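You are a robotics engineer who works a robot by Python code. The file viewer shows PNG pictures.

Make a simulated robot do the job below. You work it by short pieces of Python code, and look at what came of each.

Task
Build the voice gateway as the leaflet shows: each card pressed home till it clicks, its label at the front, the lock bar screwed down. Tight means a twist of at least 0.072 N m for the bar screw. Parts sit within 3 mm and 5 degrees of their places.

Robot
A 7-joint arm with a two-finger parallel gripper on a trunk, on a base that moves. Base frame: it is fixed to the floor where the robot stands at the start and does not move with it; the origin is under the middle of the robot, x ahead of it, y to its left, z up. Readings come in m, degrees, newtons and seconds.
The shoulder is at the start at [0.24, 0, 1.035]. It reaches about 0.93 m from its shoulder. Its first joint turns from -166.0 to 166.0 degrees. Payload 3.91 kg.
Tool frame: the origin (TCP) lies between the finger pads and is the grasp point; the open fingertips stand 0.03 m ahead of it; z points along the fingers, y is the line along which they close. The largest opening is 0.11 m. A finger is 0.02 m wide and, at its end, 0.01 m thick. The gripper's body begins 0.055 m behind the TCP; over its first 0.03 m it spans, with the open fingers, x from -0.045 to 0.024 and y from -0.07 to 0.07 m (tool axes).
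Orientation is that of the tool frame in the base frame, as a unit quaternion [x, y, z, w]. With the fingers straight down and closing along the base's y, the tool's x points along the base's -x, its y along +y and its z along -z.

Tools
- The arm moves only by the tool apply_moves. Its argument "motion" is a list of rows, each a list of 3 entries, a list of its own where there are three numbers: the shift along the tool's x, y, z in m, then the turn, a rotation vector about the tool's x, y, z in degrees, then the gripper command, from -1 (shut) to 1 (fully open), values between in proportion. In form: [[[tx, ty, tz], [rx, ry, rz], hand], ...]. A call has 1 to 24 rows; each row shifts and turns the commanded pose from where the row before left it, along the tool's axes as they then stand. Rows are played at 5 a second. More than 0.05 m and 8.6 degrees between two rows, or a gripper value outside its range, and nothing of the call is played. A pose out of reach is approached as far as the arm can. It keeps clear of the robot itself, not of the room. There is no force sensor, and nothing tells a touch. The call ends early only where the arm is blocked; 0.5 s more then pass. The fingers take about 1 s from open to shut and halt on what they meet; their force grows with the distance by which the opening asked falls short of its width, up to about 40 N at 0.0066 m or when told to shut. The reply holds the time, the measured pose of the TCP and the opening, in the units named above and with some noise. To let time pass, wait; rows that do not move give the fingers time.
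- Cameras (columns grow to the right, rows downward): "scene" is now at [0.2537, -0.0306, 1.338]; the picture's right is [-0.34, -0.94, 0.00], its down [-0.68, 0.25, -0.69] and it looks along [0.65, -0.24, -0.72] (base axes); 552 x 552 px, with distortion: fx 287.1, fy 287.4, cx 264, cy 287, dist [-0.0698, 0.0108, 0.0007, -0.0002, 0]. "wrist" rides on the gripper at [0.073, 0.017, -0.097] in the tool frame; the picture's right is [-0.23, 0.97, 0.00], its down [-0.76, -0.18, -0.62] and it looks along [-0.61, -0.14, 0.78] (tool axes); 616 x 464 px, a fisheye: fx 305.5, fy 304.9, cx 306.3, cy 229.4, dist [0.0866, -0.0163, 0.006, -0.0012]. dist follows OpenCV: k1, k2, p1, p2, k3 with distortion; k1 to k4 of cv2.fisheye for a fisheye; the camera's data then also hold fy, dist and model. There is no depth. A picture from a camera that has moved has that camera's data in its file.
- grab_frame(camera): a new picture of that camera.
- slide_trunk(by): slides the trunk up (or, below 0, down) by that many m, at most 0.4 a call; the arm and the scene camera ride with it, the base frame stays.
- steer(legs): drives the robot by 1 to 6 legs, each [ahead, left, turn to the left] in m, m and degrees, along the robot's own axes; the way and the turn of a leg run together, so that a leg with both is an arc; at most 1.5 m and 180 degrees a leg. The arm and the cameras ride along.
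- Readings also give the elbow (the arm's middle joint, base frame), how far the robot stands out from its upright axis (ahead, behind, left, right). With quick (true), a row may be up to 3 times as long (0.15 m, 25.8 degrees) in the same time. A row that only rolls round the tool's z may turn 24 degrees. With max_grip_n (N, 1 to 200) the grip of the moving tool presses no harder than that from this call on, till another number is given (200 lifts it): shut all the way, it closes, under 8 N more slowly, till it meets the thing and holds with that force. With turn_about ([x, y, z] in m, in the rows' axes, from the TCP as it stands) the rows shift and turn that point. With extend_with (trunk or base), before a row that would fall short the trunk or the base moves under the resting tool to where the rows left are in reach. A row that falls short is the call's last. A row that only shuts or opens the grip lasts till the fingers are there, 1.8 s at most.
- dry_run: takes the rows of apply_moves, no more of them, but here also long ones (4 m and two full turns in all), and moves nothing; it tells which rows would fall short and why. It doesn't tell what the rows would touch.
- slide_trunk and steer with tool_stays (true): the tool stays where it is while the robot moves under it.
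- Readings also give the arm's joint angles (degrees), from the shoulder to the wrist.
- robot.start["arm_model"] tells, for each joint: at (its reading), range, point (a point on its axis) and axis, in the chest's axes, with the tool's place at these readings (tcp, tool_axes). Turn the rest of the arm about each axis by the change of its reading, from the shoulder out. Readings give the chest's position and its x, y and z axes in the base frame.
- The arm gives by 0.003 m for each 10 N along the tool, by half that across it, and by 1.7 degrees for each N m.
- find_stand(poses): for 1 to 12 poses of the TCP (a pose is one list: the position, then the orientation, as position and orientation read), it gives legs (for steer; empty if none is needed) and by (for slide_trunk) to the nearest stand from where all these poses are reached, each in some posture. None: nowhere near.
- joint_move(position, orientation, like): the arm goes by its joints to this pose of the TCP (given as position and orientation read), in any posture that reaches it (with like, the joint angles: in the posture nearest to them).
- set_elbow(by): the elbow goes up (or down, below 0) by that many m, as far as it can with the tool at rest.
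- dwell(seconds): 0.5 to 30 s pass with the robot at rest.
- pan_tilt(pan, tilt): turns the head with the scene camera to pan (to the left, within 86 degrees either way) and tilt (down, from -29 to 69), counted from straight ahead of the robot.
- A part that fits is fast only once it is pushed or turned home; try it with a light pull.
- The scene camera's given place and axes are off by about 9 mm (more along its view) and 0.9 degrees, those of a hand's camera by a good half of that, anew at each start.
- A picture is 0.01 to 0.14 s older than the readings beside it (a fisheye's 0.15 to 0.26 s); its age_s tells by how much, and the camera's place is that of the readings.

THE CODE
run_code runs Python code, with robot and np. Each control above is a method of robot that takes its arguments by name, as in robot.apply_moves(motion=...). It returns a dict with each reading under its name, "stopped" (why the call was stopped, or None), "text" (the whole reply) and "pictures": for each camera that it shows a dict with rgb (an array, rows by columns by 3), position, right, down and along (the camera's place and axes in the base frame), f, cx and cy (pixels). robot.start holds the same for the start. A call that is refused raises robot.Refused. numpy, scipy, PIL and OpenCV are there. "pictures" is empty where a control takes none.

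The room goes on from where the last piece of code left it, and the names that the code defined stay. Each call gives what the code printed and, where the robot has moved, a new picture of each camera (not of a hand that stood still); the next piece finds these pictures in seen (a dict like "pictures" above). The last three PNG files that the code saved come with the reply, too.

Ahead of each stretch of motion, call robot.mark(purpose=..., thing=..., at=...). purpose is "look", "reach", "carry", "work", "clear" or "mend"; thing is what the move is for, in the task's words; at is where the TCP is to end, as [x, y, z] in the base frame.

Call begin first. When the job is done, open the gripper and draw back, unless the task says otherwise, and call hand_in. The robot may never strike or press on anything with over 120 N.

Request:
begin()

```text
The code runs in /workdir/runs/start0.
t: 0.0
position: [0.3129, -0.3212, 1.078]
orientation: [0.0, 1.0, 0.0, 0.0]
gripper_width: 0.11
joint angles: [9.2, 110.1, 58.0, 121.7, 55.2, 104.1, 38.9]
elbow: [0.5585, -0.0857, 1.175]
trunk travel left (down, up): [-0.55, 0.132]
robot x, y, heading: [-0.0051, -0.003, 0.1]
stands out: [0.636, 0.34, 0.34, 0.391]
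chest position: [0.1394, 0.0019, 1.0355]
chest axes: [[1.0, 0.0, 0.0], [0.0, 1.0, 0.0], [0.0, 0.0, 1.0]]
head pan, tilt: [-20.1, 46.3]
at 0 s; pictures: scene, wrist
```

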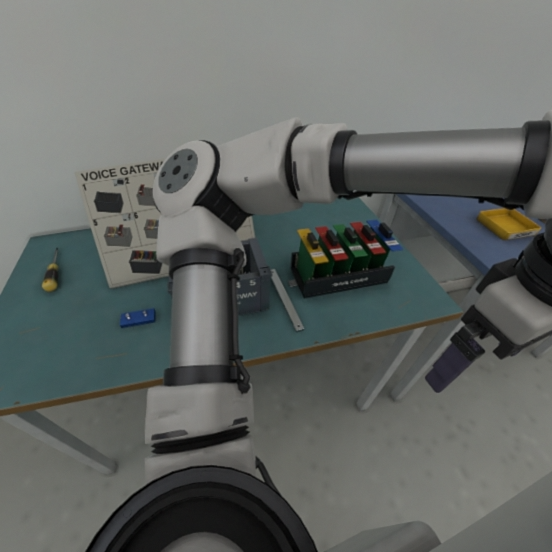

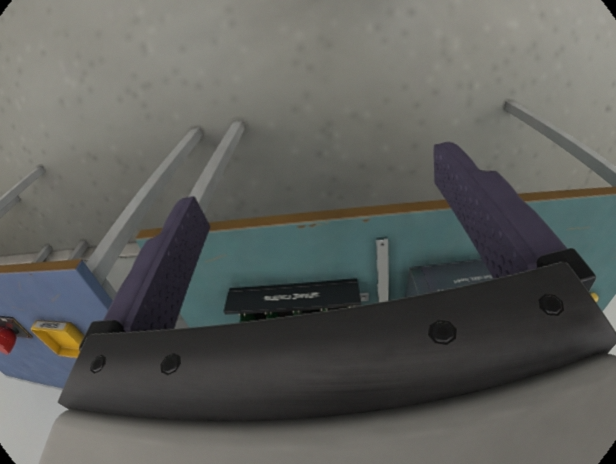

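```python
import pprint, cv2
from PIL import Image
s=robot.start
for k,v in s.items():
    if k!='pictures': print(k, v)
for k,p in s['pictures'].items():
    print(k,{a:b for a,b in p.items() if a!='rgb'})
im=s['pictures']['scene']['rgb']
Image.fromarray(im[130:400,0:552]).resize((1656,810),Image.LANCZOS).save('a.png')
print([m for m in dir(robot) if not m.startswith('_')])
```

```text
stopped None
text t: 0.0
position: [0.3129, -0.3212, 1.078]
orientation: [0.0, 1.0, 0.0, 0.0]
gripper_width: 0.11
joint angles: [9.2, 110.1, 58.0, 121.7, 55.2, 104.1, 38.9]
elbow: [0.5585, -0.0857, 1.175]
trunk travel left (down, up): [-0.55, 0.132]
robot x, y, heading: [-0.0051, -0.003, 0.1]
stands out: [0.636, 0.34, 0.34, 0.391]
chest position: [0.1394, 0.0019, 1.0355]
chest axes: [[1.0, 0.0, 0.0], [0.0, 1.0, 0.0], [0.0, 0.0, 1.0]]
head pan, tilt: [-20.1, 46.3]
t 0.0
position [0.3129, -0.3212, 1.078]
orientation [0.0, 1.0, 0.0, 0.0]
gripper_width 0.11
joint angles [9.2, 110.1, 58.0, 121.7, 55.2, 104.1, 38.9]
elbow [0.5585, -0.0857, 1.175]
trunk travel left (down, up) [-0.55, 0.132]
robot x, y, heading [-0.0051, -0.003, 0.1]
stands out [0.636, 0.34, 0.34, 0.391]
chest position [0.1394, 0.0019, 1.0355]
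chest axes [[1.0, 0.0, 0.0], [0.0, 1.0, 0.0], [0.0, 0.0, 1.0]]
head pan, tilt [-20.1, 46.3]
arm_model {'at': [9.16, 110.1, 57.95, 121.71, 55.15, 104.05, 38.9], 'range': [[-164.0, 164.0], [-66.0, 124.0], [-147.0, 147.0], [2.0, 147.0], [-164.0, 164.0], [-115.0, 115.0], [-172.0, 172.0]], 'point': [[0.1, 0.0, 0.1], [0.1, 0.0, 0.0], [0.2001, -0.0161, 0.0371], [0.4227, -0.0823, 0.1413], [0.3576, -0.1719, 0.1889], [0.1728, -0.3209, 0.2484], [0.1728, -0.3209, 0.1784]], 'axis': [[0.0, 0.0, -1.0], [-0.1591, -0.9873, 0.0], [0.9271, -0.1495, 0.3436], [0.2031, -0.5702, -0.796], [-0.7552, -0.6087, 0.2433], [0.6275, -0.7786, 0.0], [-0.0003, -0.0003, -1.0]], 'slides': [False, False, False, False, False, False, False], 'tcp': [0.1727, -0.321, 0.0434], 'tool_axes': [[-1.0, 0.0006, 0.0003], [0.0006, 1.0, -0.0003], [-0.0003, -0.0003, -1.0]]}
scene {'position': array([ 0.2537, -0.0306,  1.338 ]), 'right': array([-0.3443, -0.9389,  0.    ]), 'down': array([-0.6786,  0.2488, -0.691 ]), 'along': array([ 0.6488, -0.2379, -0.7228]), 'f': 287.1, 'cx': 264.0, 'cy': 287.0, 'fy': 287.4, 'dist': array([-0.0698,  0.0108,  0.0007, -0.0002,  0.    ]), 'model': 'radial', 'age_s': 0.045}
wrist {'position': array([ 0.2394, -0.3025,  1.1759]), 'right': array([2.259e-01, 9.741e-01, 2.000e-04]), 'down': array([ 0.7614, -0.1767,  0.6237]), 'along': array([ 0.6077, -0.1407, -0.7816]), 'f': 305.5, 'cx': 306.3, 'cy': 229.4, 'fy': 304.9, 'dist': array([ 0.0866, -0.0163,  0.006 , -0.0012]), 'model': 'fisheye', 'age_s': 0.194}
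['Refused', 'start']
at 0 s; pictures: a.png
```

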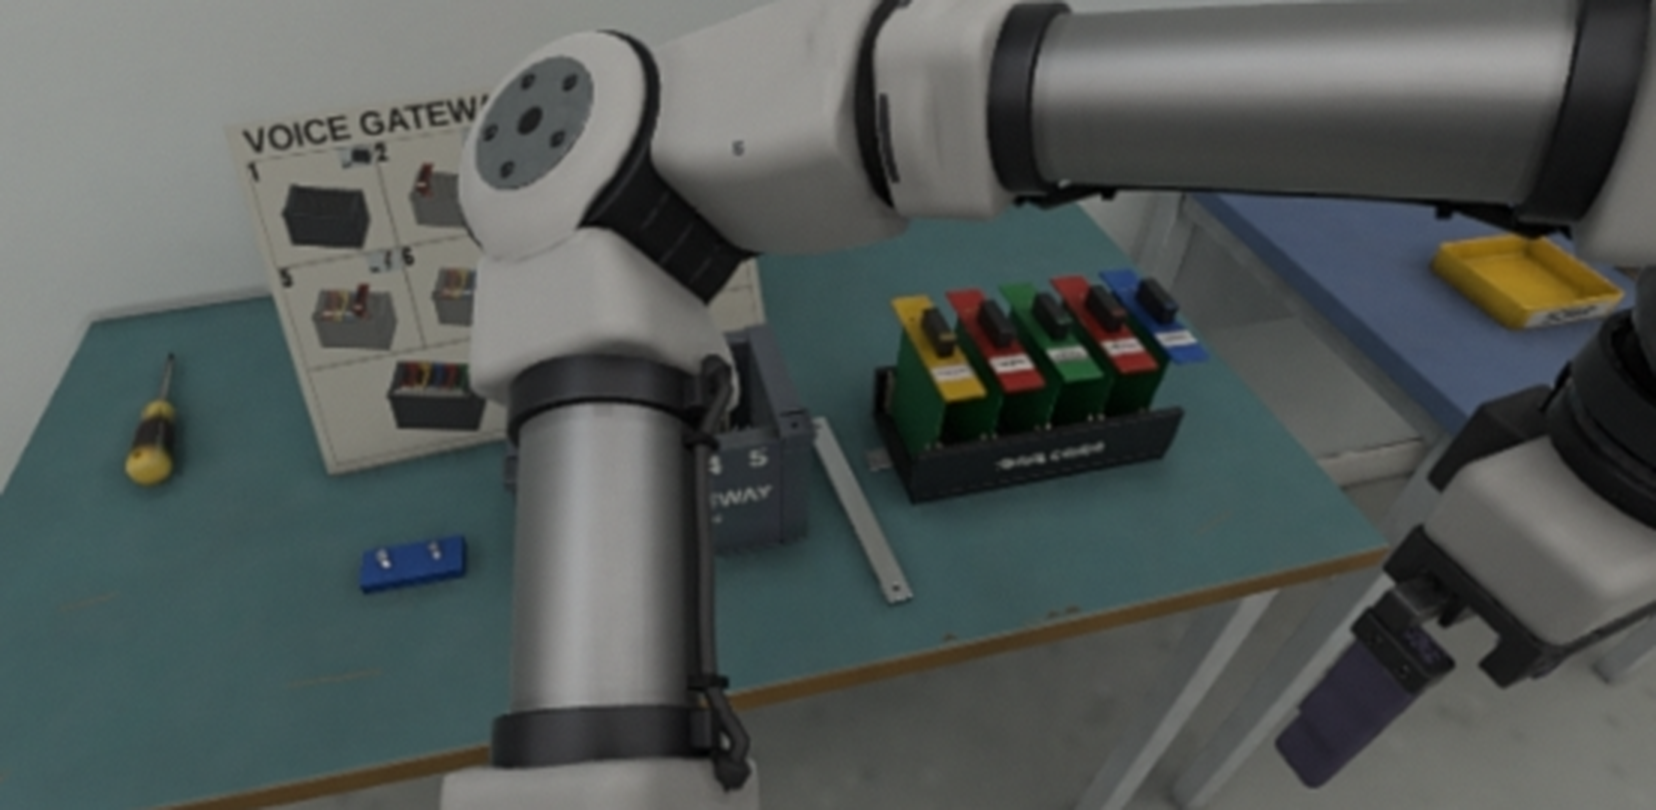

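```python
from scipy.spatial.transform import Rotation as Rot
np.set_printoptions(precision=4,suppress=True)
def KD(p):
    return np.array([[p['f'],0,p['cx']],[0,p.get('fy',p['f']),p['cy']],[0,0,1.]]),np.array(p['dist'],float)
def Rc(p): return np.array([p['right'],p['down'],p['along']],float).T
def ray(p,uv):
    K,D=KD(p); uv=np.array(uv,float).reshape(-1,1,2)
    if p['model']=='fisheye': n=cv2.fisheye.undistortPoints(uv,K,D.reshape(4,1))
    else: n=cv2.undistortPointsIter(uv,K,D,None,None,(3,100,1e-9))
    n=n.reshape(-1,2); d=np.c_[n,np.ones(len(n))]@Rc(p).T
    d/=np.linalg.norm(d,axis=1)[:,None]
    return d if len(d)>1 else d[0]
def proj(p,P):
    K,D=KD(p); P=np.array(P,float).reshape(-1,3); c=(P-p['position'])@Rc(p)
    if p['model']=='fisheye':
        r=np.hypot(c[:,0],c[:,1]); th=np.arctan2(r,c[:,2]); td=th*(1+D[0]*th**2+D[1]*th**4+D[2]*th**6+D[3]*th**8)
        uv=np.c_[K[0,0]*td*c[:,0]/np.maximum(r,1e-12)+K[0,2],K[1,1]*td*c[:,1]/np.maximum(r,1e-12)+K[1,2]]
    else: uv=cv2.projectPoints(c.reshape(-1,1,3),np.zeros(3),np.zeros(3),K,D)[0].reshape(-1,2)
    return uv if len(uv)>1 else uv[0]
def onz(p,uv,z):
    d=np.atleast_2d(ray(p,uv)); o=np.array(p['position']); P=o+d*((z-o[2])/d[:,2])[:,None]
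    return P if len(P)>1 else P[0]
def tri(obs):
    A=np.zeros((3,3));b=np.zeros(3)
    for p,uv in obs:
        d=ray(p,uv);M=np.eye(3)-np.outer(d,d);A+=M;b+=M@p['position']
    X=np.linalg.solve(A,b)
    return X,[np.round(proj(p,X)-np.array(uv),1) for p,uv in obs]
S0=s['pictures']['scene'];W0=s['pictures']['wrist']
print(tri([(S0,(298.5,326)),(W0,(382,241))]))
print(tri([(S0,(303.5,297)),(W0,(360,279))]))
print(tri([(S0,(355,334)),(W0,(308,225))]))
def crop(p,x0,y0,x1,y1,k,name,grid=0):
    im=p['rgb'] if isinstance(p,dict) else p
    c=cv2.resize(im[y0:y1,x0:x1],None,fx=k,fy=k,interpolation=cv2.INTER_CUBIC)
    if grid:
        for x in range((x0//grid+1)*grid,x1,grid):
            X=int((x-x0+.5)*k); cv2.line(c,(X,0),(X,8),(255,255,0),1); cv2.putText(c,str(x),(X-12,20),0,.4,(255,255,0),1)
        for y in range((y0//grid+1)*grid,y1,grid):
            Y=int((y-y0+.5)*k); cv2.line(c,(0,Y),(8,Y),(255,255,0),1); cv2.putText(c,str(y),(10,Y+4),0,.4,(255,255,0),1)
    Image.fromarray(c).save(name); return c
crop(W0,200,190,520,340,4,'a.png',20)
```

```text
(array([ 0.6107, -0.2504,  0.7712]), [array([-0. ,  0.2]), array([-0. ,  0.2])])
(array([ 0.6865, -0.2994,  0.7813]), [array([ 0.2, -0.7]), array([ 0.3, -1. ])])
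(array([ 0.5457, -0.3701,  0.7685]), [array([ 0.1, -0.7]), array([ 0.2, -0.9])])
at 0 s; pictures: a.png
```

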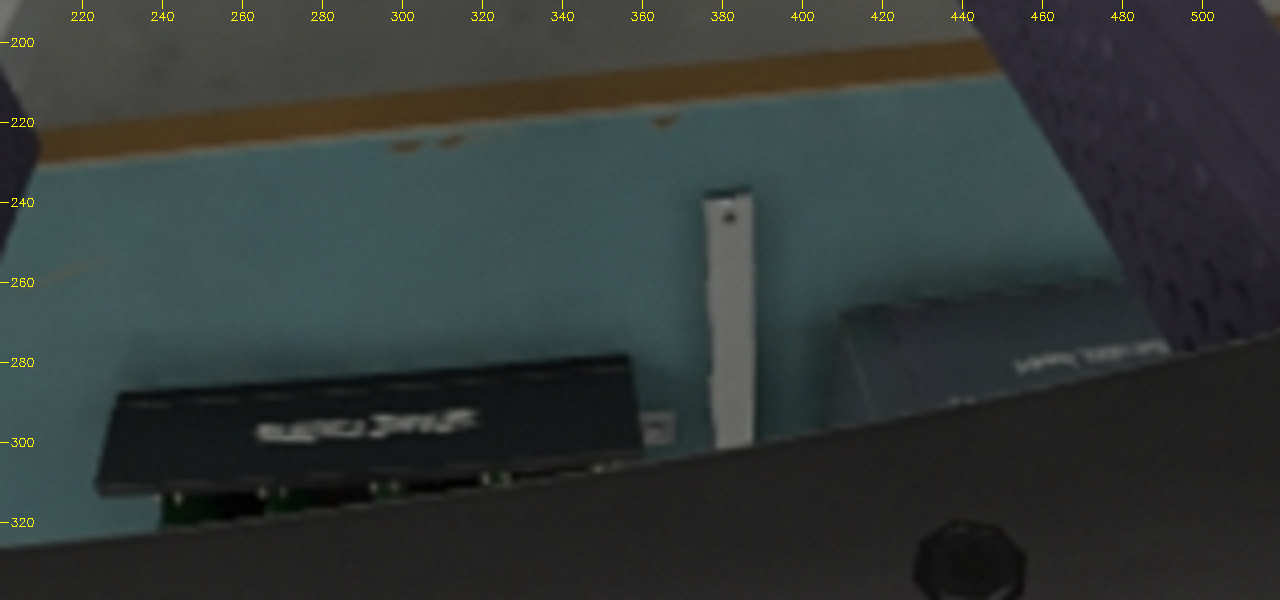

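```python
for n,uv in dict(barnear=(299.5,330),barfar=(271,271),rackFL=(304,297),rackFR=(388,282),chFR=(268,308),scrL=(121,327),scrR=(155,322),sdh=(50,290),sdt=(57,248),leafBL=(110,288),leafB2=(167,277),tabFL=(0,410),tabFR=(463,313),tabBL=(30,238)).items():
    print(n,onz(S0,uv,0.765))
print(onz(W0,(410,267),0.765),onz(W0,(478,259),0.765))
print(ray(S0,(75,172)))
crop(S0,60,150,280,330,6,'a.png',20)
crop(S0,230,200,420,340,7,'b.png',20)
```

```text
barnear [ 0.6034 -0.2504  0.765 ]
barfar [ 0.8216 -0.2606  0.765 ]
rackFL [ 0.6965 -0.307   0.765 ]
rackFR [ 0.6651 -0.5574  0.765 ]
chFR [ 0.6941 -0.2031  0.765 ]
scrL [0.7616 0.1604 0.765 ]
scrR [0.7484 0.0779 0.765 ]
sdh [0.9667 0.3554 0.765 ]
sdt [1.1724 0.3632 0.765 ]
leafBL [0.9135 0.188  0.765 ]
leafB2 [0.9017 0.0294 0.765 ]
tabFL [0.6273 0.4108 0.765 ]
tabFR [ 0.5001 -0.6772  0.765 ]
tabBL [1.2727 0.4672 0.765 ]
[ 0.6983 -0.198   0.765 ] [ 0.7142 -0.0513  0.765 ]
[ 0.9109  0.2358 -0.3385]
at 0 s; pictures: a.png, b.png
```

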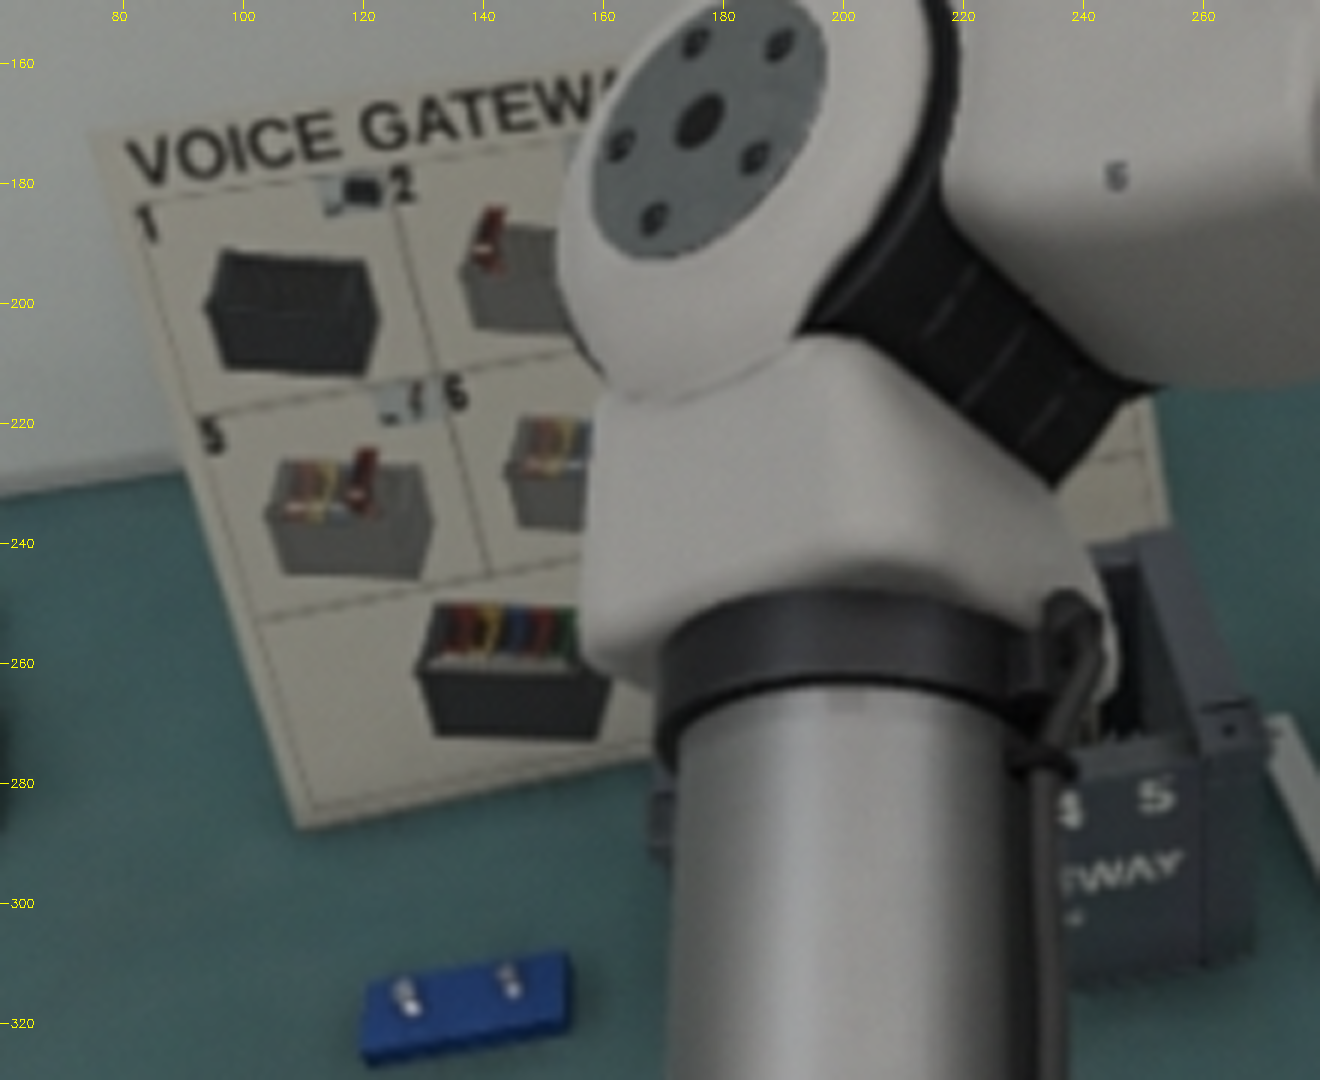

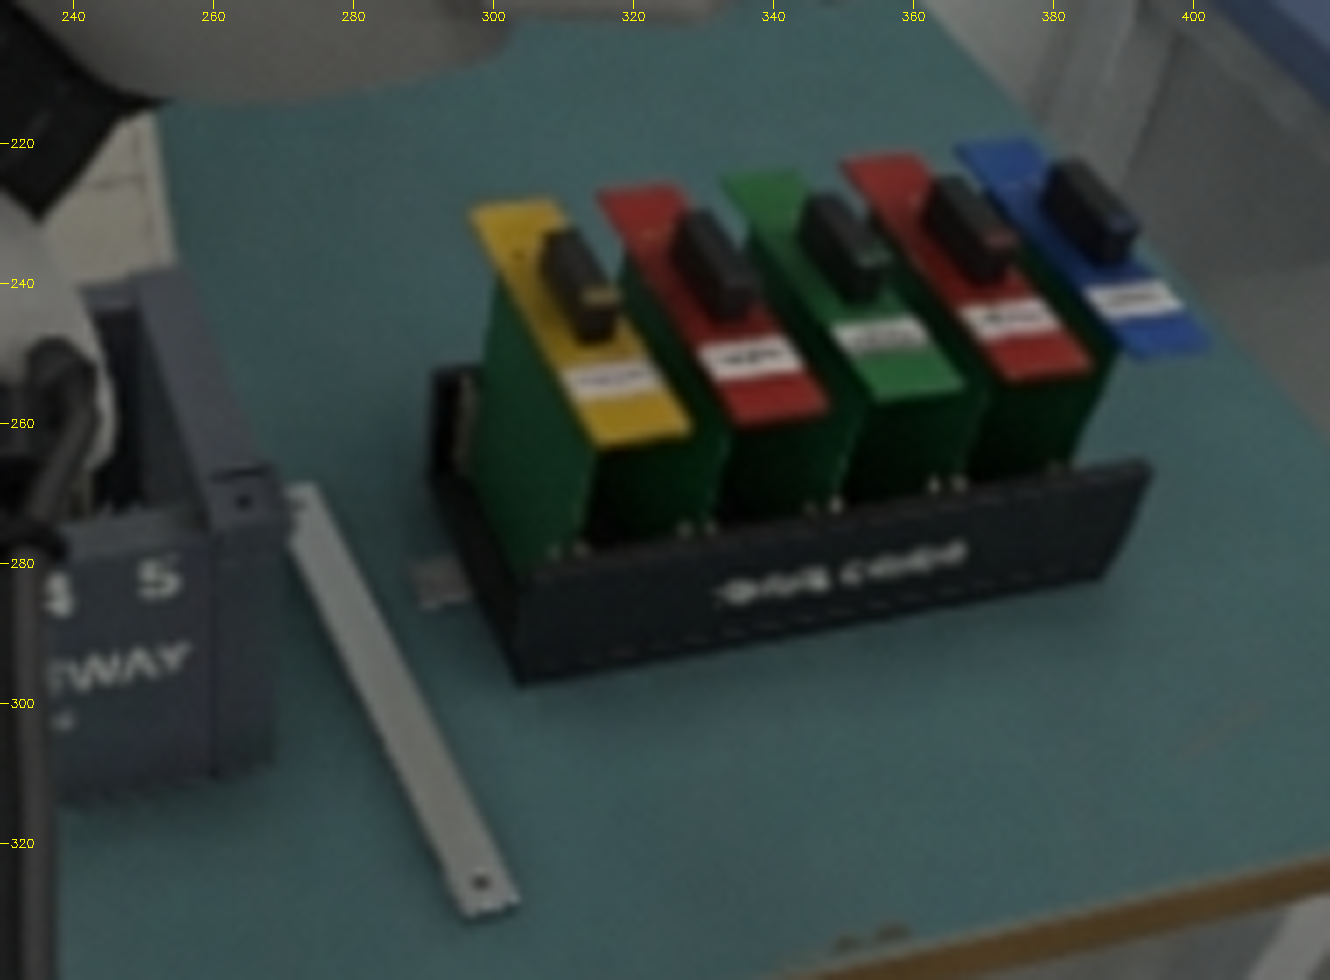

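```python
from scipy.spatial.transform import Slerp
R_DOWN=Rot.from_quat([0,1,0,0])
def ori(yaw=0,pitch=0,roll=0):
    # yaw about base z, pitch>0 tips the fingers forward
    return Rot.from_euler('z',yaw,degrees=True)*Rot.from_euler('y',-pitch,degrees=True)*Rot.from_euler('x',roll,degrees=True)*R_DOWN
class St: pass
C=St(); C.p=np.array([0.3125,-0.320,1.0788]); C.R=R_DOWN; C.g=1.0; C.last=s
def gw(w): return float(np.clip(w/0.055-1,-1,1))
def poses_to_rows(poses,p0=None,R0=None):
    p=C.p.copy() if p0 is None else p0; R=C.R if R0 is None else R0; rows=[]
    for q,Q,g in poses:
        rows.append([[float(v) for v in R.inv().apply(q-p)],[float(v) for v in (R.inv()*Q).as_rotvec(degrees=True)],float(g)])
        p,R=q,Q
    return rows
def plan(wps,v=0.04,w=7.0,ease=True,blend=0.0):
    # wps: list of (p,R,g); None keeps the former value. One flowing path through all of them.
    P=[C.p.copy()];Rs=[C.R];G=[C.g]
    for p,R,g in wps:
        P.append(P[-1] if p is None else np.array(p,float));Rs.append(Rs[-1] if R is None else R);G.append(G[-1] if g is None else g)
    L=[max(np.linalg.norm(P[i+1]-P[i])/v,np.degrees((Rs[i].inv()*Rs[i+1]).magnitude())/w,1e-3) for i in range(len(wps))]
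    T=np.r_[0,np.cumsum(L)]; tot=T[-1]
    if ease and tot>2.5:
        n=int(np.ceil(tot+1.0)); sp=np.ones(n); sp[0]=sp[-1]=0.5
    else:
        n=max(1,int(np.ceil(tot-1e-6))); sp=np.ones(n)
    t=np.cumsum(sp)/sp.sum()*tot
    sl=Slerp(T,Rot.concatenate(Rs)); P=np.array(P); out=[]
    for x in t:
        x=min(x,tot); out.append((np.array([np.interp(x,T,P[:,k]) for k in range(3)]),sl(x),float(np.interp(x,T,G))))
    return out
LOG=[]
def report(r):
    e=np.array(r['position'])-C.p; a=(Rot.from_quat(r['orientation'])*C.R.inv()).as_rotvec(degrees=True)
    print('t',r['t'],'pos',r['position'],'err mm',np.round(e*1e3,1),'rot',np.round(a,2),'w',r['gripper_width'],'stop',r['stopped'])
    print('  q',r['joint angles'],'elbow',r['elbow'],'chest',r['chest position'])
def play(poses,**kw):
    r=None
    for i in range(0,len(poses),24):
        ch=poses[i:i+24]
        r=robot.apply_moves(motion=poses_to_rows(ch),**kw); C.last=r; LOG.append(r)
        C.p,C.R,C.g=ch[-1][0].copy(),ch[-1][1],ch[-1][2]
        if r['stopped']:
            print(r['text']); break
    report(r); return r
def go(wps,v=0.04,w=7.0,ease=True,**kw): return play(plan(wps,v,w,ease),**kw)
def dry(poses):
    rows=poses_to_rows(poses[:24]); r=robot.dry_run(motion=rows); print(r['text']); return r
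pl=plan([([0.856,-0.037,1.055],ori(-4,35),1.0)])
print(len(pl)); r=dry(pl); print(r.keys())
```

```text
17
every row is in reach
dict_keys(['stopped', 'text', 'every row is in reach', 'pictures'])
at 0 s; pictures: scene, wrist
```

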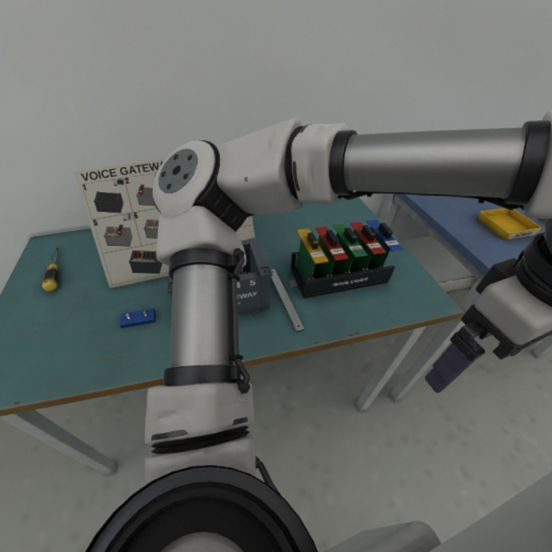

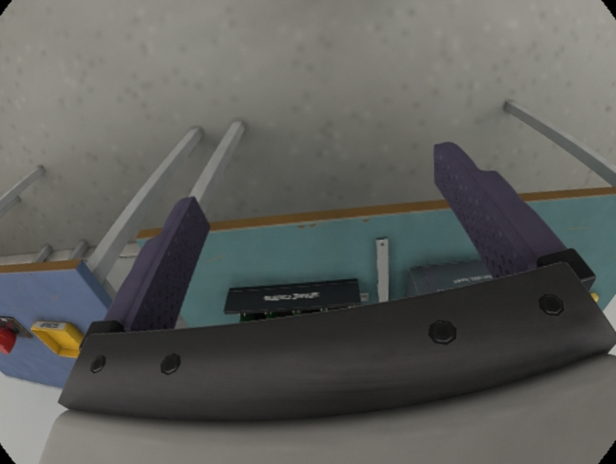

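```python
robot.mark(purpose='look',thing='leaflet',at=[0.856,-0.037,1.055])
r=play(pl)
PIC={}
def snap(name,cam='wrist',n=1):
    ps=[robot.grab_frame(camera=cam)['pictures'][cam] for i in range(n)]
    p=dict(ps[-1]); p['rgb']=np.clip(np.mean([q['rgb'].astype(float) for q in ps],0)+.5,0,255).astype(np.uint8)
    for k in ('position','right','down','along'): p[k]=np.mean([q[k] for q in ps],0)
    p['cmd']=(C.p.copy(),C.R); PIC[name]=p; return p
def rect(p,center,half,up=(0,0,1),size=(1400,1000),name=None,gain=1.0):
    # virtual pinhole view towards 'center'; half = half width in m at that distance
    o=np.array(p['position']); z=np.array(center)-o; d=np.linalg.norm(z); z/=d
    x=np.cross(z,up); x/=np.linalg.norm(x); y=np.cross(z,x); W,H=size
    u,v=np.meshgrid((np.arange(W)-W/2)*2*half/W,(np.arange(H)-H/2)*2*half/W)
    P=np.array(center)+u[...,None]*x+v[...,None]*y
    uv=proj(p,P.reshape(-1,3)).reshape(H,W,2).astype(np.float32)
    im=cv2.remap(p['rgb'],uv[...,0],uv[...,1],cv2.INTER_CUBIC)
    im=np.clip(im*gain,0,255).astype(np.uint8)
    if name: Image.fromarray(im).save(name)
    return im
p=snap('leaf1',n=4)
rect(p,(0.98,-0.03,0.91),0.26,size=(1600,1200),name='a.png',gain=1.2);
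```

```text
t 3.9 pos [0.8577, -0.0392, 1.053] err mm [ 1.7 -2.2 -2. ] rot [-0.09  0.31  0.12] w 0.11 stop None
  q [-44.8, 99.2, 70.7, 95.8, 104.6, 84.7, 132.4] elbow [0.5154, 0.2245, 1.1056] chest [0.1411, 0.0007, 1.0369]
at 4 s; pictures: scene, wrist, a.png
```

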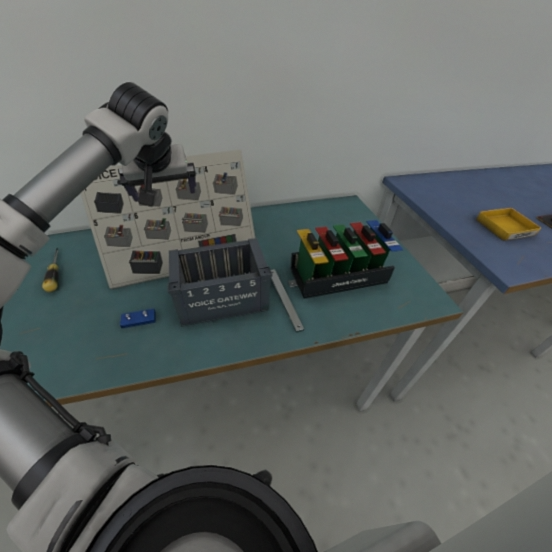

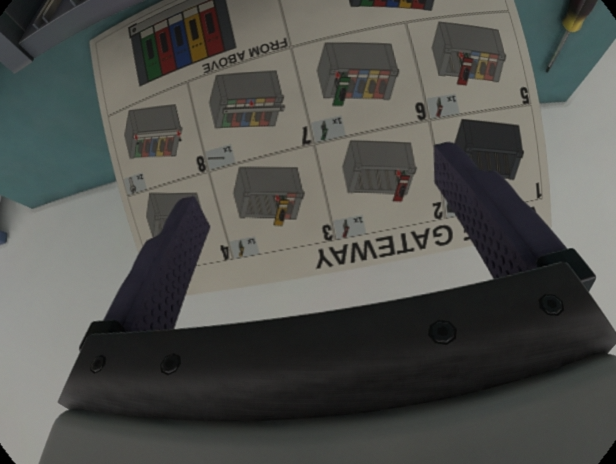

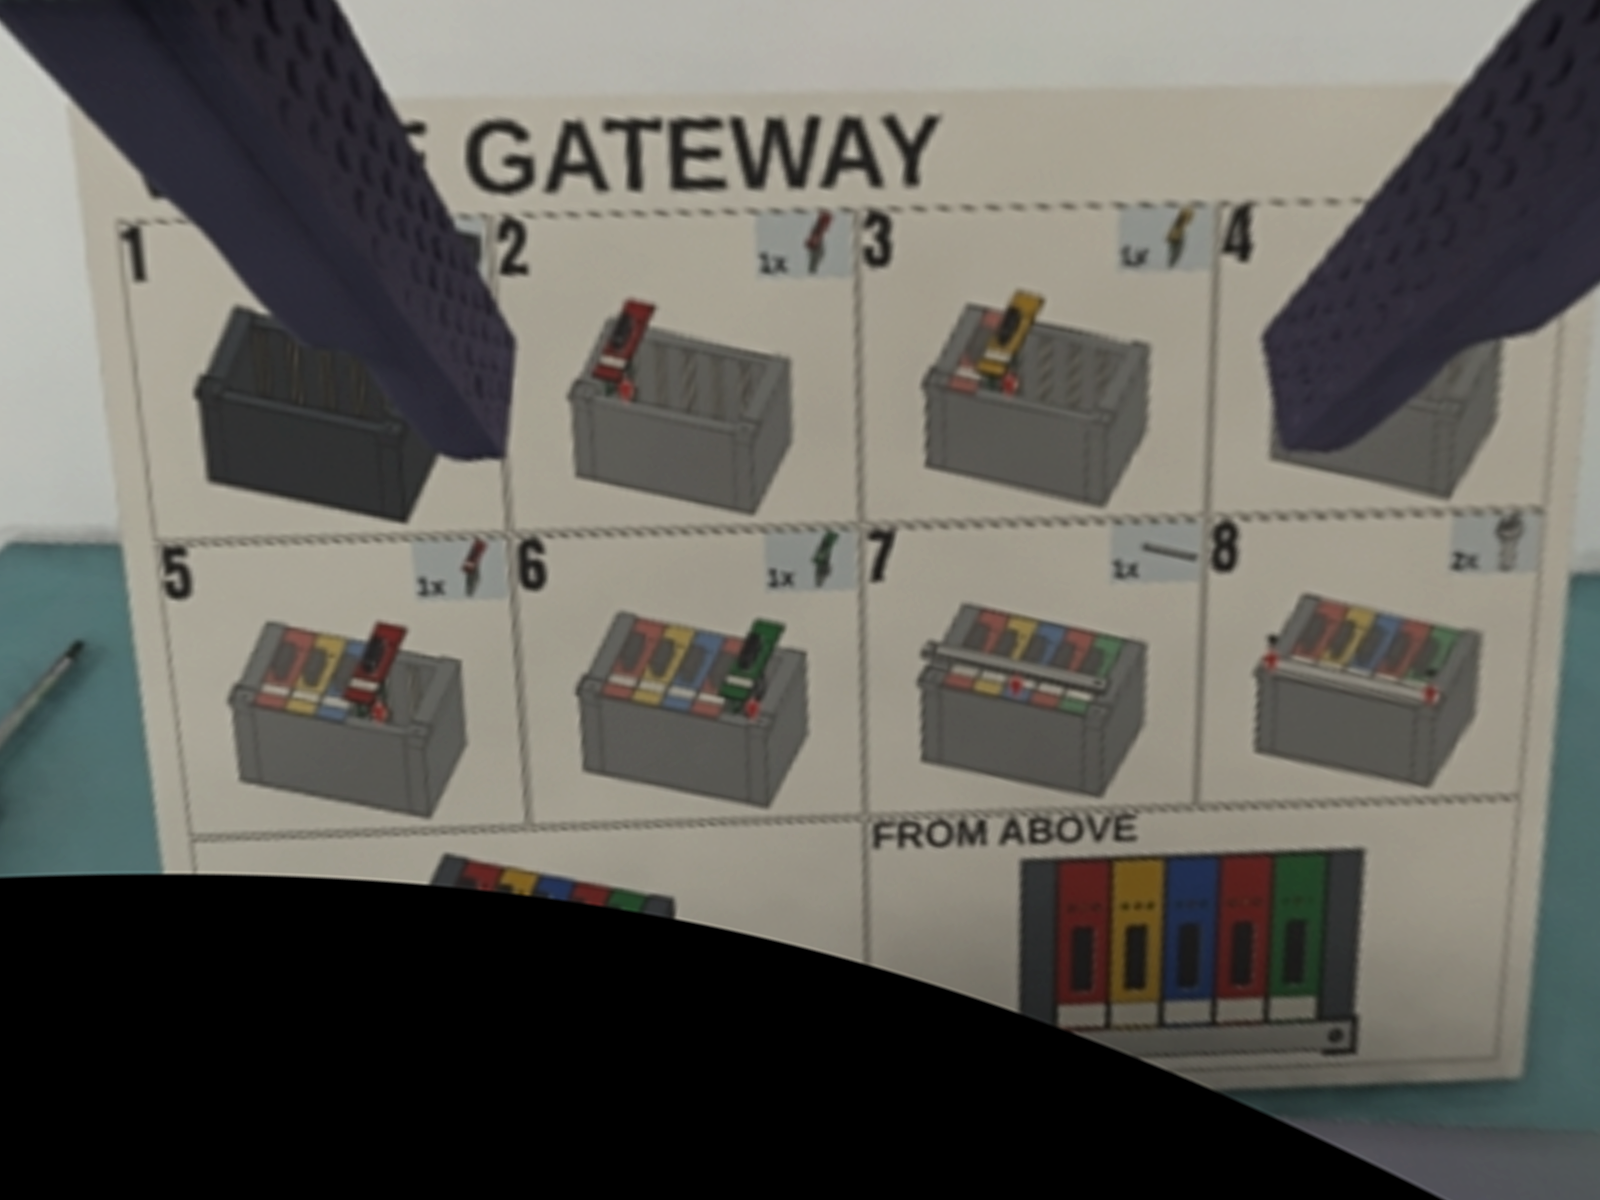

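```python
sp=snap('scene1','scene',n=8)
print({a:b for a,b in sp.items() if a not in('rgb','cmd')})
g=lambda im,k=1.6: np.clip(im*k,0,255).astype(np.uint8)
crop(g(sp['rgb']),155,225,315,340,9,'a.png',10)
crop(g(sp['rgb']),30,235,170,340,9,'b.png',10)
crop(g(PIC['leaf1']['rgb'],1.3),100,0,300,210,6,'c.png');
```

```text
{'position': array([ 0.2536, -0.0306,  1.3391]), 'right': array([-0.3443, -0.9389,  0.    ]), 'down': array([-0.6786,  0.2488, -0.6911]), 'along': array([ 0.6489, -0.2379, -0.7227]), 'f': 287.1, 'cx': 264.0, 'cy': 287.0, 'fy': 287.4, 'dist': array([-0.0698,  0.0108,  0.0007, -0.0002,  0.    ]), 'model': 'radial', 'age_s': 0.027}
at 4 s; pictures: a.png, b.png, c.png
```

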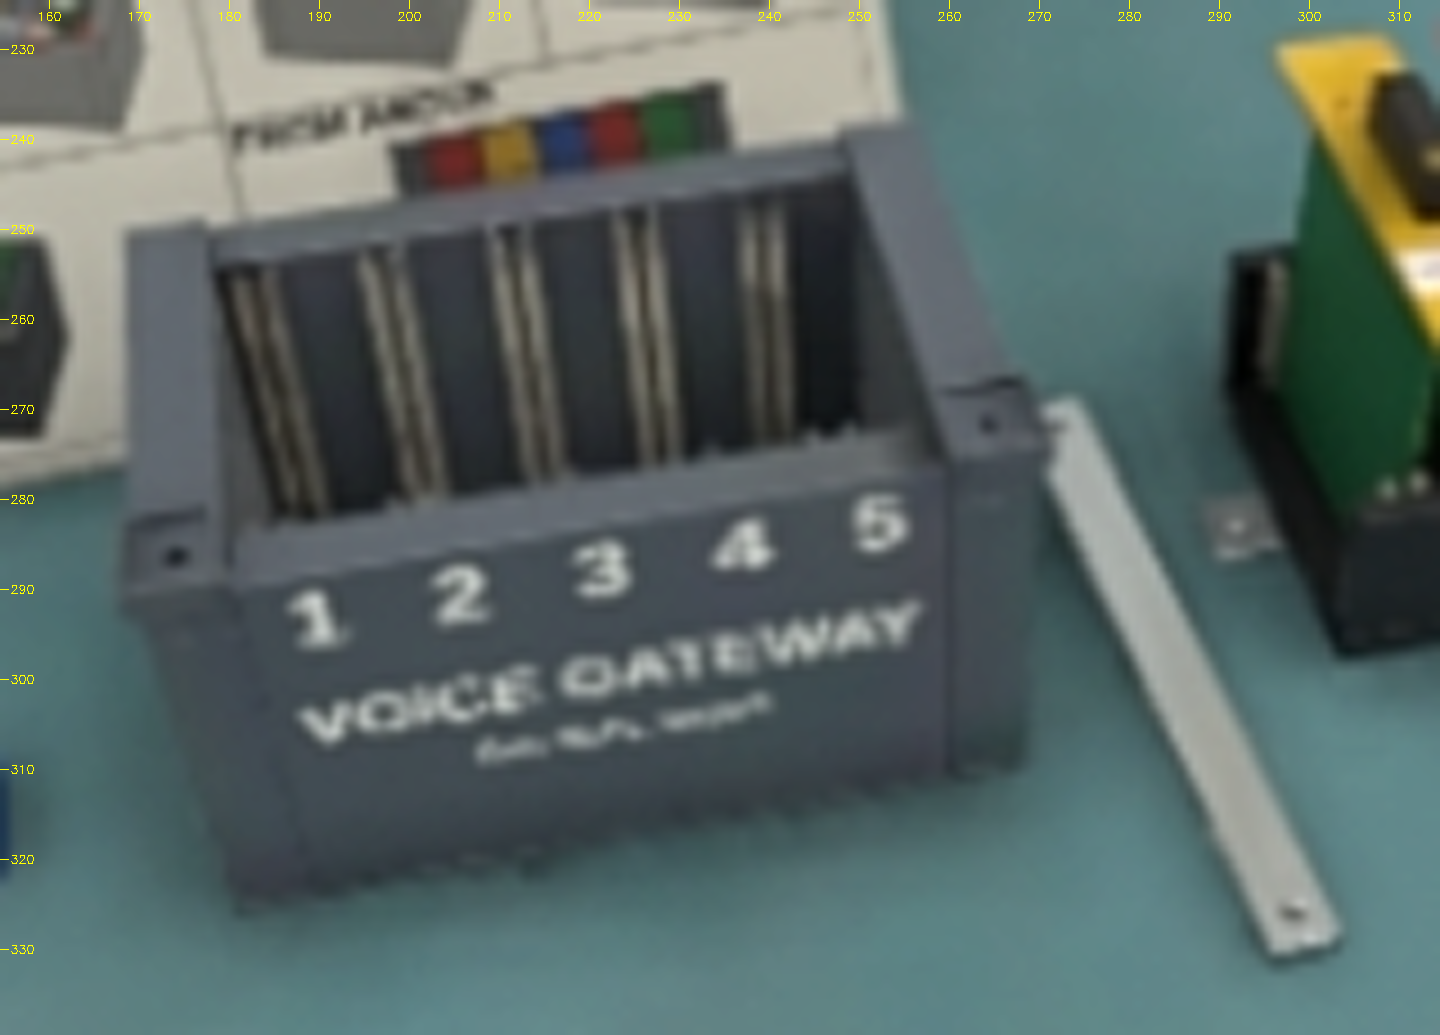

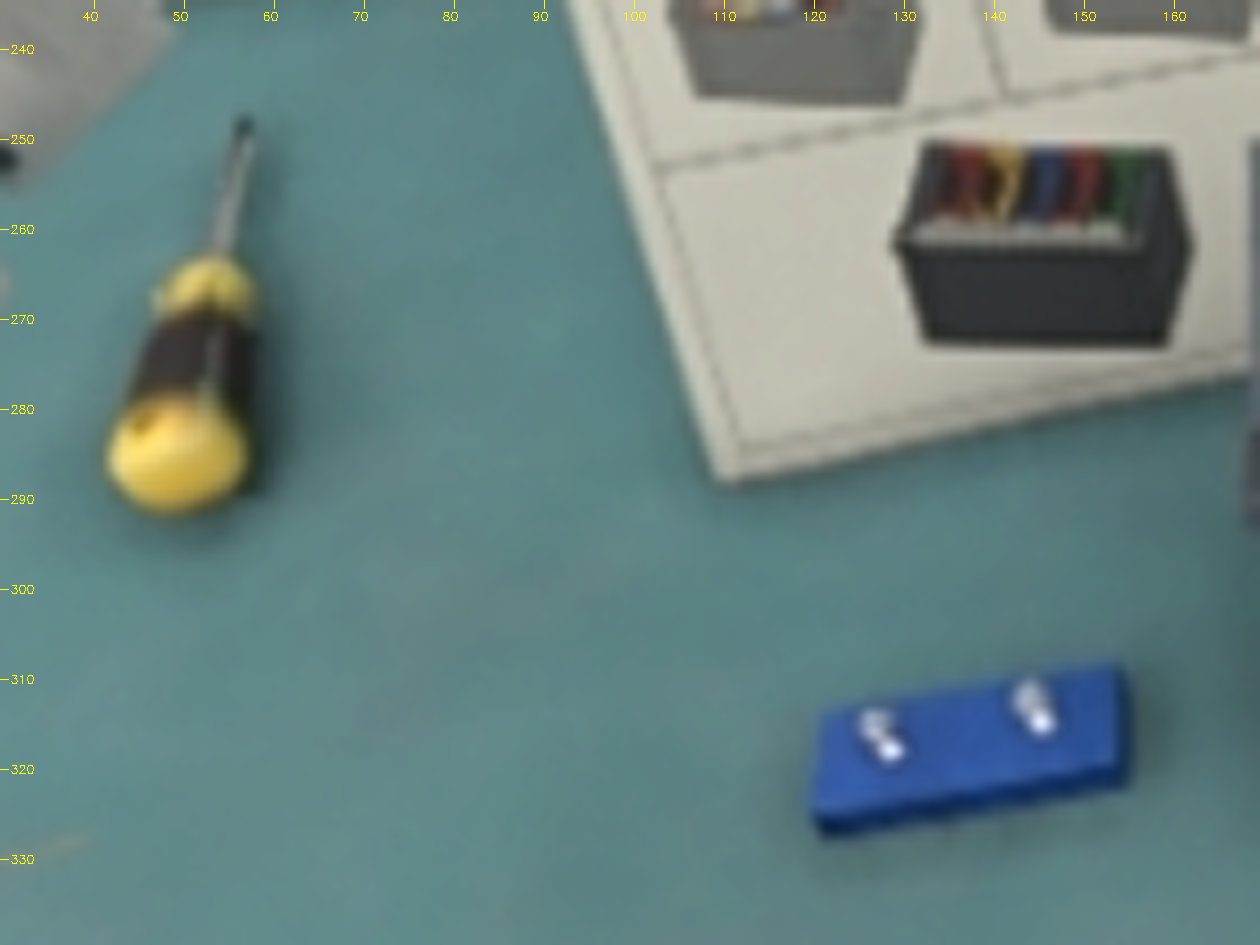

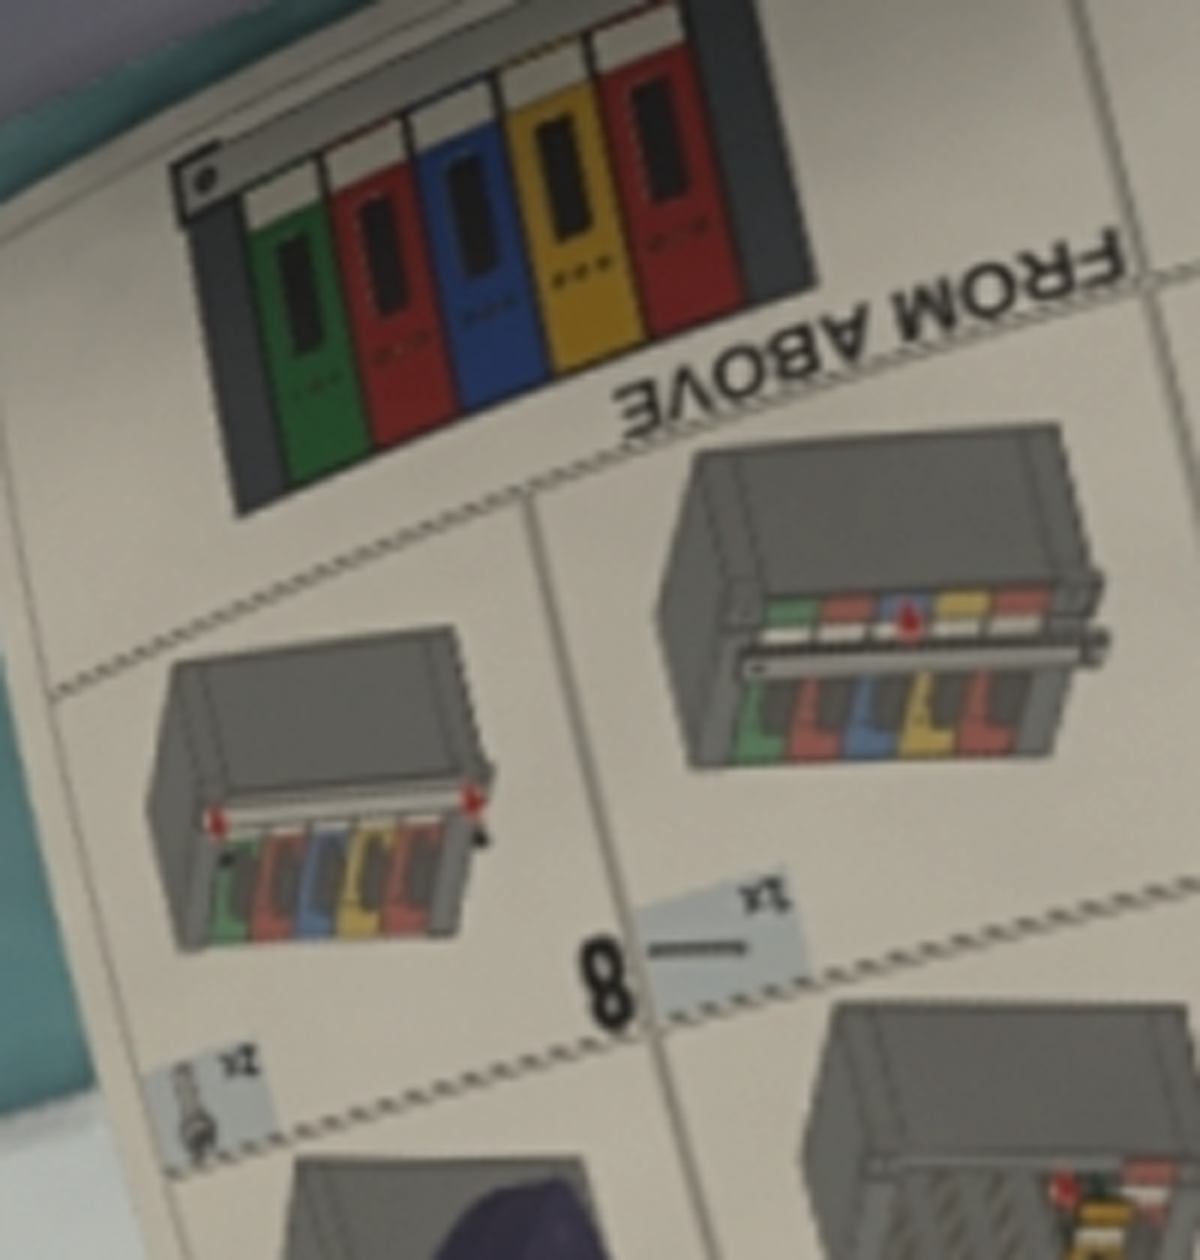

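```python
def vert(p,foot,uv):
    # point on the ray of uv nearest to the vertical through foot
    d=ray(p,uv);o=np.array(p['position']); t=np.dot(foot[:2]-o[:2],d[:2])/np.dot(d[:2],d[:2]); return o+t*d
zt=0.765
FL=onz(sp,(180.5,325),zt);FR=onz(sp,(268,309),zt);print(FL,FR,np.linalg.norm(FL-FR),np.degrees(np.arctan2(*(FL-FR)[[0,1]])))
f=onz(sp,(259.5,310.5),zt);print(f,vert(sp,f,(259.5,276)))
f=onz(sp,(188,323),zt);print(f,vert(sp,f,(180.5,290)))
for z in (0.87,0.88,0.89):
    print(z,[onz(sp,uv,z) for uv in [(174,286.3),(264.5,271.5),(168.5,250),(255.5,238.3)]])
for z in (0.87,0.88,0.89):
    print(z,[onz(sp,uv,z) for uv in [(315,263),(328,260.5),(297,229.5),(309,228),(390,250.5),(402,248.5),(334.5,260),(347.5,257.5)]])
print(onz(sp,(304,297),zt),onz(sp,(387,282),zt),onz(sp,(292,268),zt))
for uv in [(298.2,326),(272,271.7)]: print(onz(sp,uv,zt+.003))
print(tri([(sp,(56.7,248.5)),(PIC['leaf1'],(547.5,70))]))
```

```text
[0.7183 0.0188 0.765 ] [ 0.6919 -0.2023  0.765 ] 0.22266489620757873 6.812869140290462
[ 0.6948 -0.18    0.765 ] [ 0.6943 -0.1814  0.888 ]
[0.7181 0.0002 0.765 ] [ 0.7184 -0.006   0.8822]
0.87 [array([0.7476, 0.007 , 0.87  ]), array([ 0.7224, -0.2037,  0.87  ]), array([0.8856, 0.0026, 0.87  ]), array([ 0.8537, -0.2261,  0.87  ])]
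0.88 [array([0.7371, 0.0062, 0.88  ]), array([ 0.7124, -0.2   ,  0.88  ]), array([0.8721, 0.0019, 0.88  ]), array([ 0.8409, -0.222 ,  0.88  ])]
0.89 [array([0.7266, 0.0054, 0.89  ]), array([ 0.7024, -0.1963,  0.89  ]), array([0.8587, 0.0012, 0.89  ]), array([ 0.8281, -0.2178,  0.89  ])]
0.87 [array([ 0.7083, -0.3312,  0.87  ]), array([ 0.7056, -0.3662,  0.87  ]), array([ 0.8526, -0.349 ,  0.87  ]), array([ 0.8477, -0.3841,  0.87  ]), array([ 0.6854, -0.5403,  0.87  ]), array([ 0.6814, -0.5766,  0.87  ]), array([ 0.7017, -0.3825,  0.87  ]), array([ 0.6989, -0.4186,  0.87  ])]
0.88 [array([ 0.6986, -0.3248,  0.88  ]), array([ 0.696, -0.359,  0.88 ]), array([ 0.8398, -0.3422,  0.88  ]), array([ 0.8351, -0.3766,  0.88  ]), array([ 0.6762, -0.5294,  0.88  ]), array([ 0.6723, -0.565 ,  0.88  ]), array([ 0.6922, -0.375 ,  0.88  ]), array([ 0.6895, -0.4103,  0.88  ])]
0.89 [array([ 0.6889, -0.3184,  0.89  ]), array([ 0.6863, -0.3518,  0.89  ]), array([ 0.8271, -0.3354,  0.89  ]), array([ 0.8224, -0.3691,  0.89  ]), array([ 0.667 , -0.5186,  0.89  ]), array([ 0.6632, -0.5533,  0.89  ]), array([ 0.6826, -0.3675,  0.89  ]), array([ 0.68 , -0.402,  0.89 ])]
[ 0.6974 -0.3075  0.765 ] [ 0.6669 -0.5558  0.765 ] [ 0.8135 -0.3241  0.765 ]
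[ 0.6141 -0.2517  0.768 ]
[ 0.816  -0.2615  0.768 ]
(array([1.1513, 0.3551, 0.7722]), [array([1.1, 1.3]), array([1.4, 2.6])])
at 4 s; pictures: none, as the robot has not moved
```

```python
robot.mark(purpose='look',thing='chassis slots, on the way to the first red card',at=[0.775,-0.11,0.99])
r=go([([0.775,-0.11,0.99],ori(-6.8,-8),1.0)])
p=snap('ch1',n=6)
def up(p,k=2.5,gain=1.5,box=(0,0,616,340),name='a.png',grid=20): return crop(g(p['rgb'],gain),*box,k,name,grid)
up(p);
```

```text
t 6.2 pos [0.775, -0.1112, 0.99] err mm [ 0.  -1.2  0. ] rot [-0.24 -0.06  0.15] w 0.11 stop None
  q [-30.2, 104.6, 83.3, 80.3, 70.5, 104.1, 133.5] elbow [0.5578, 0.1439, 1.1293] chest [0.1397, 0.0003, 1.0355]
at 6 s; pictures: scene, wrist, a.png
```

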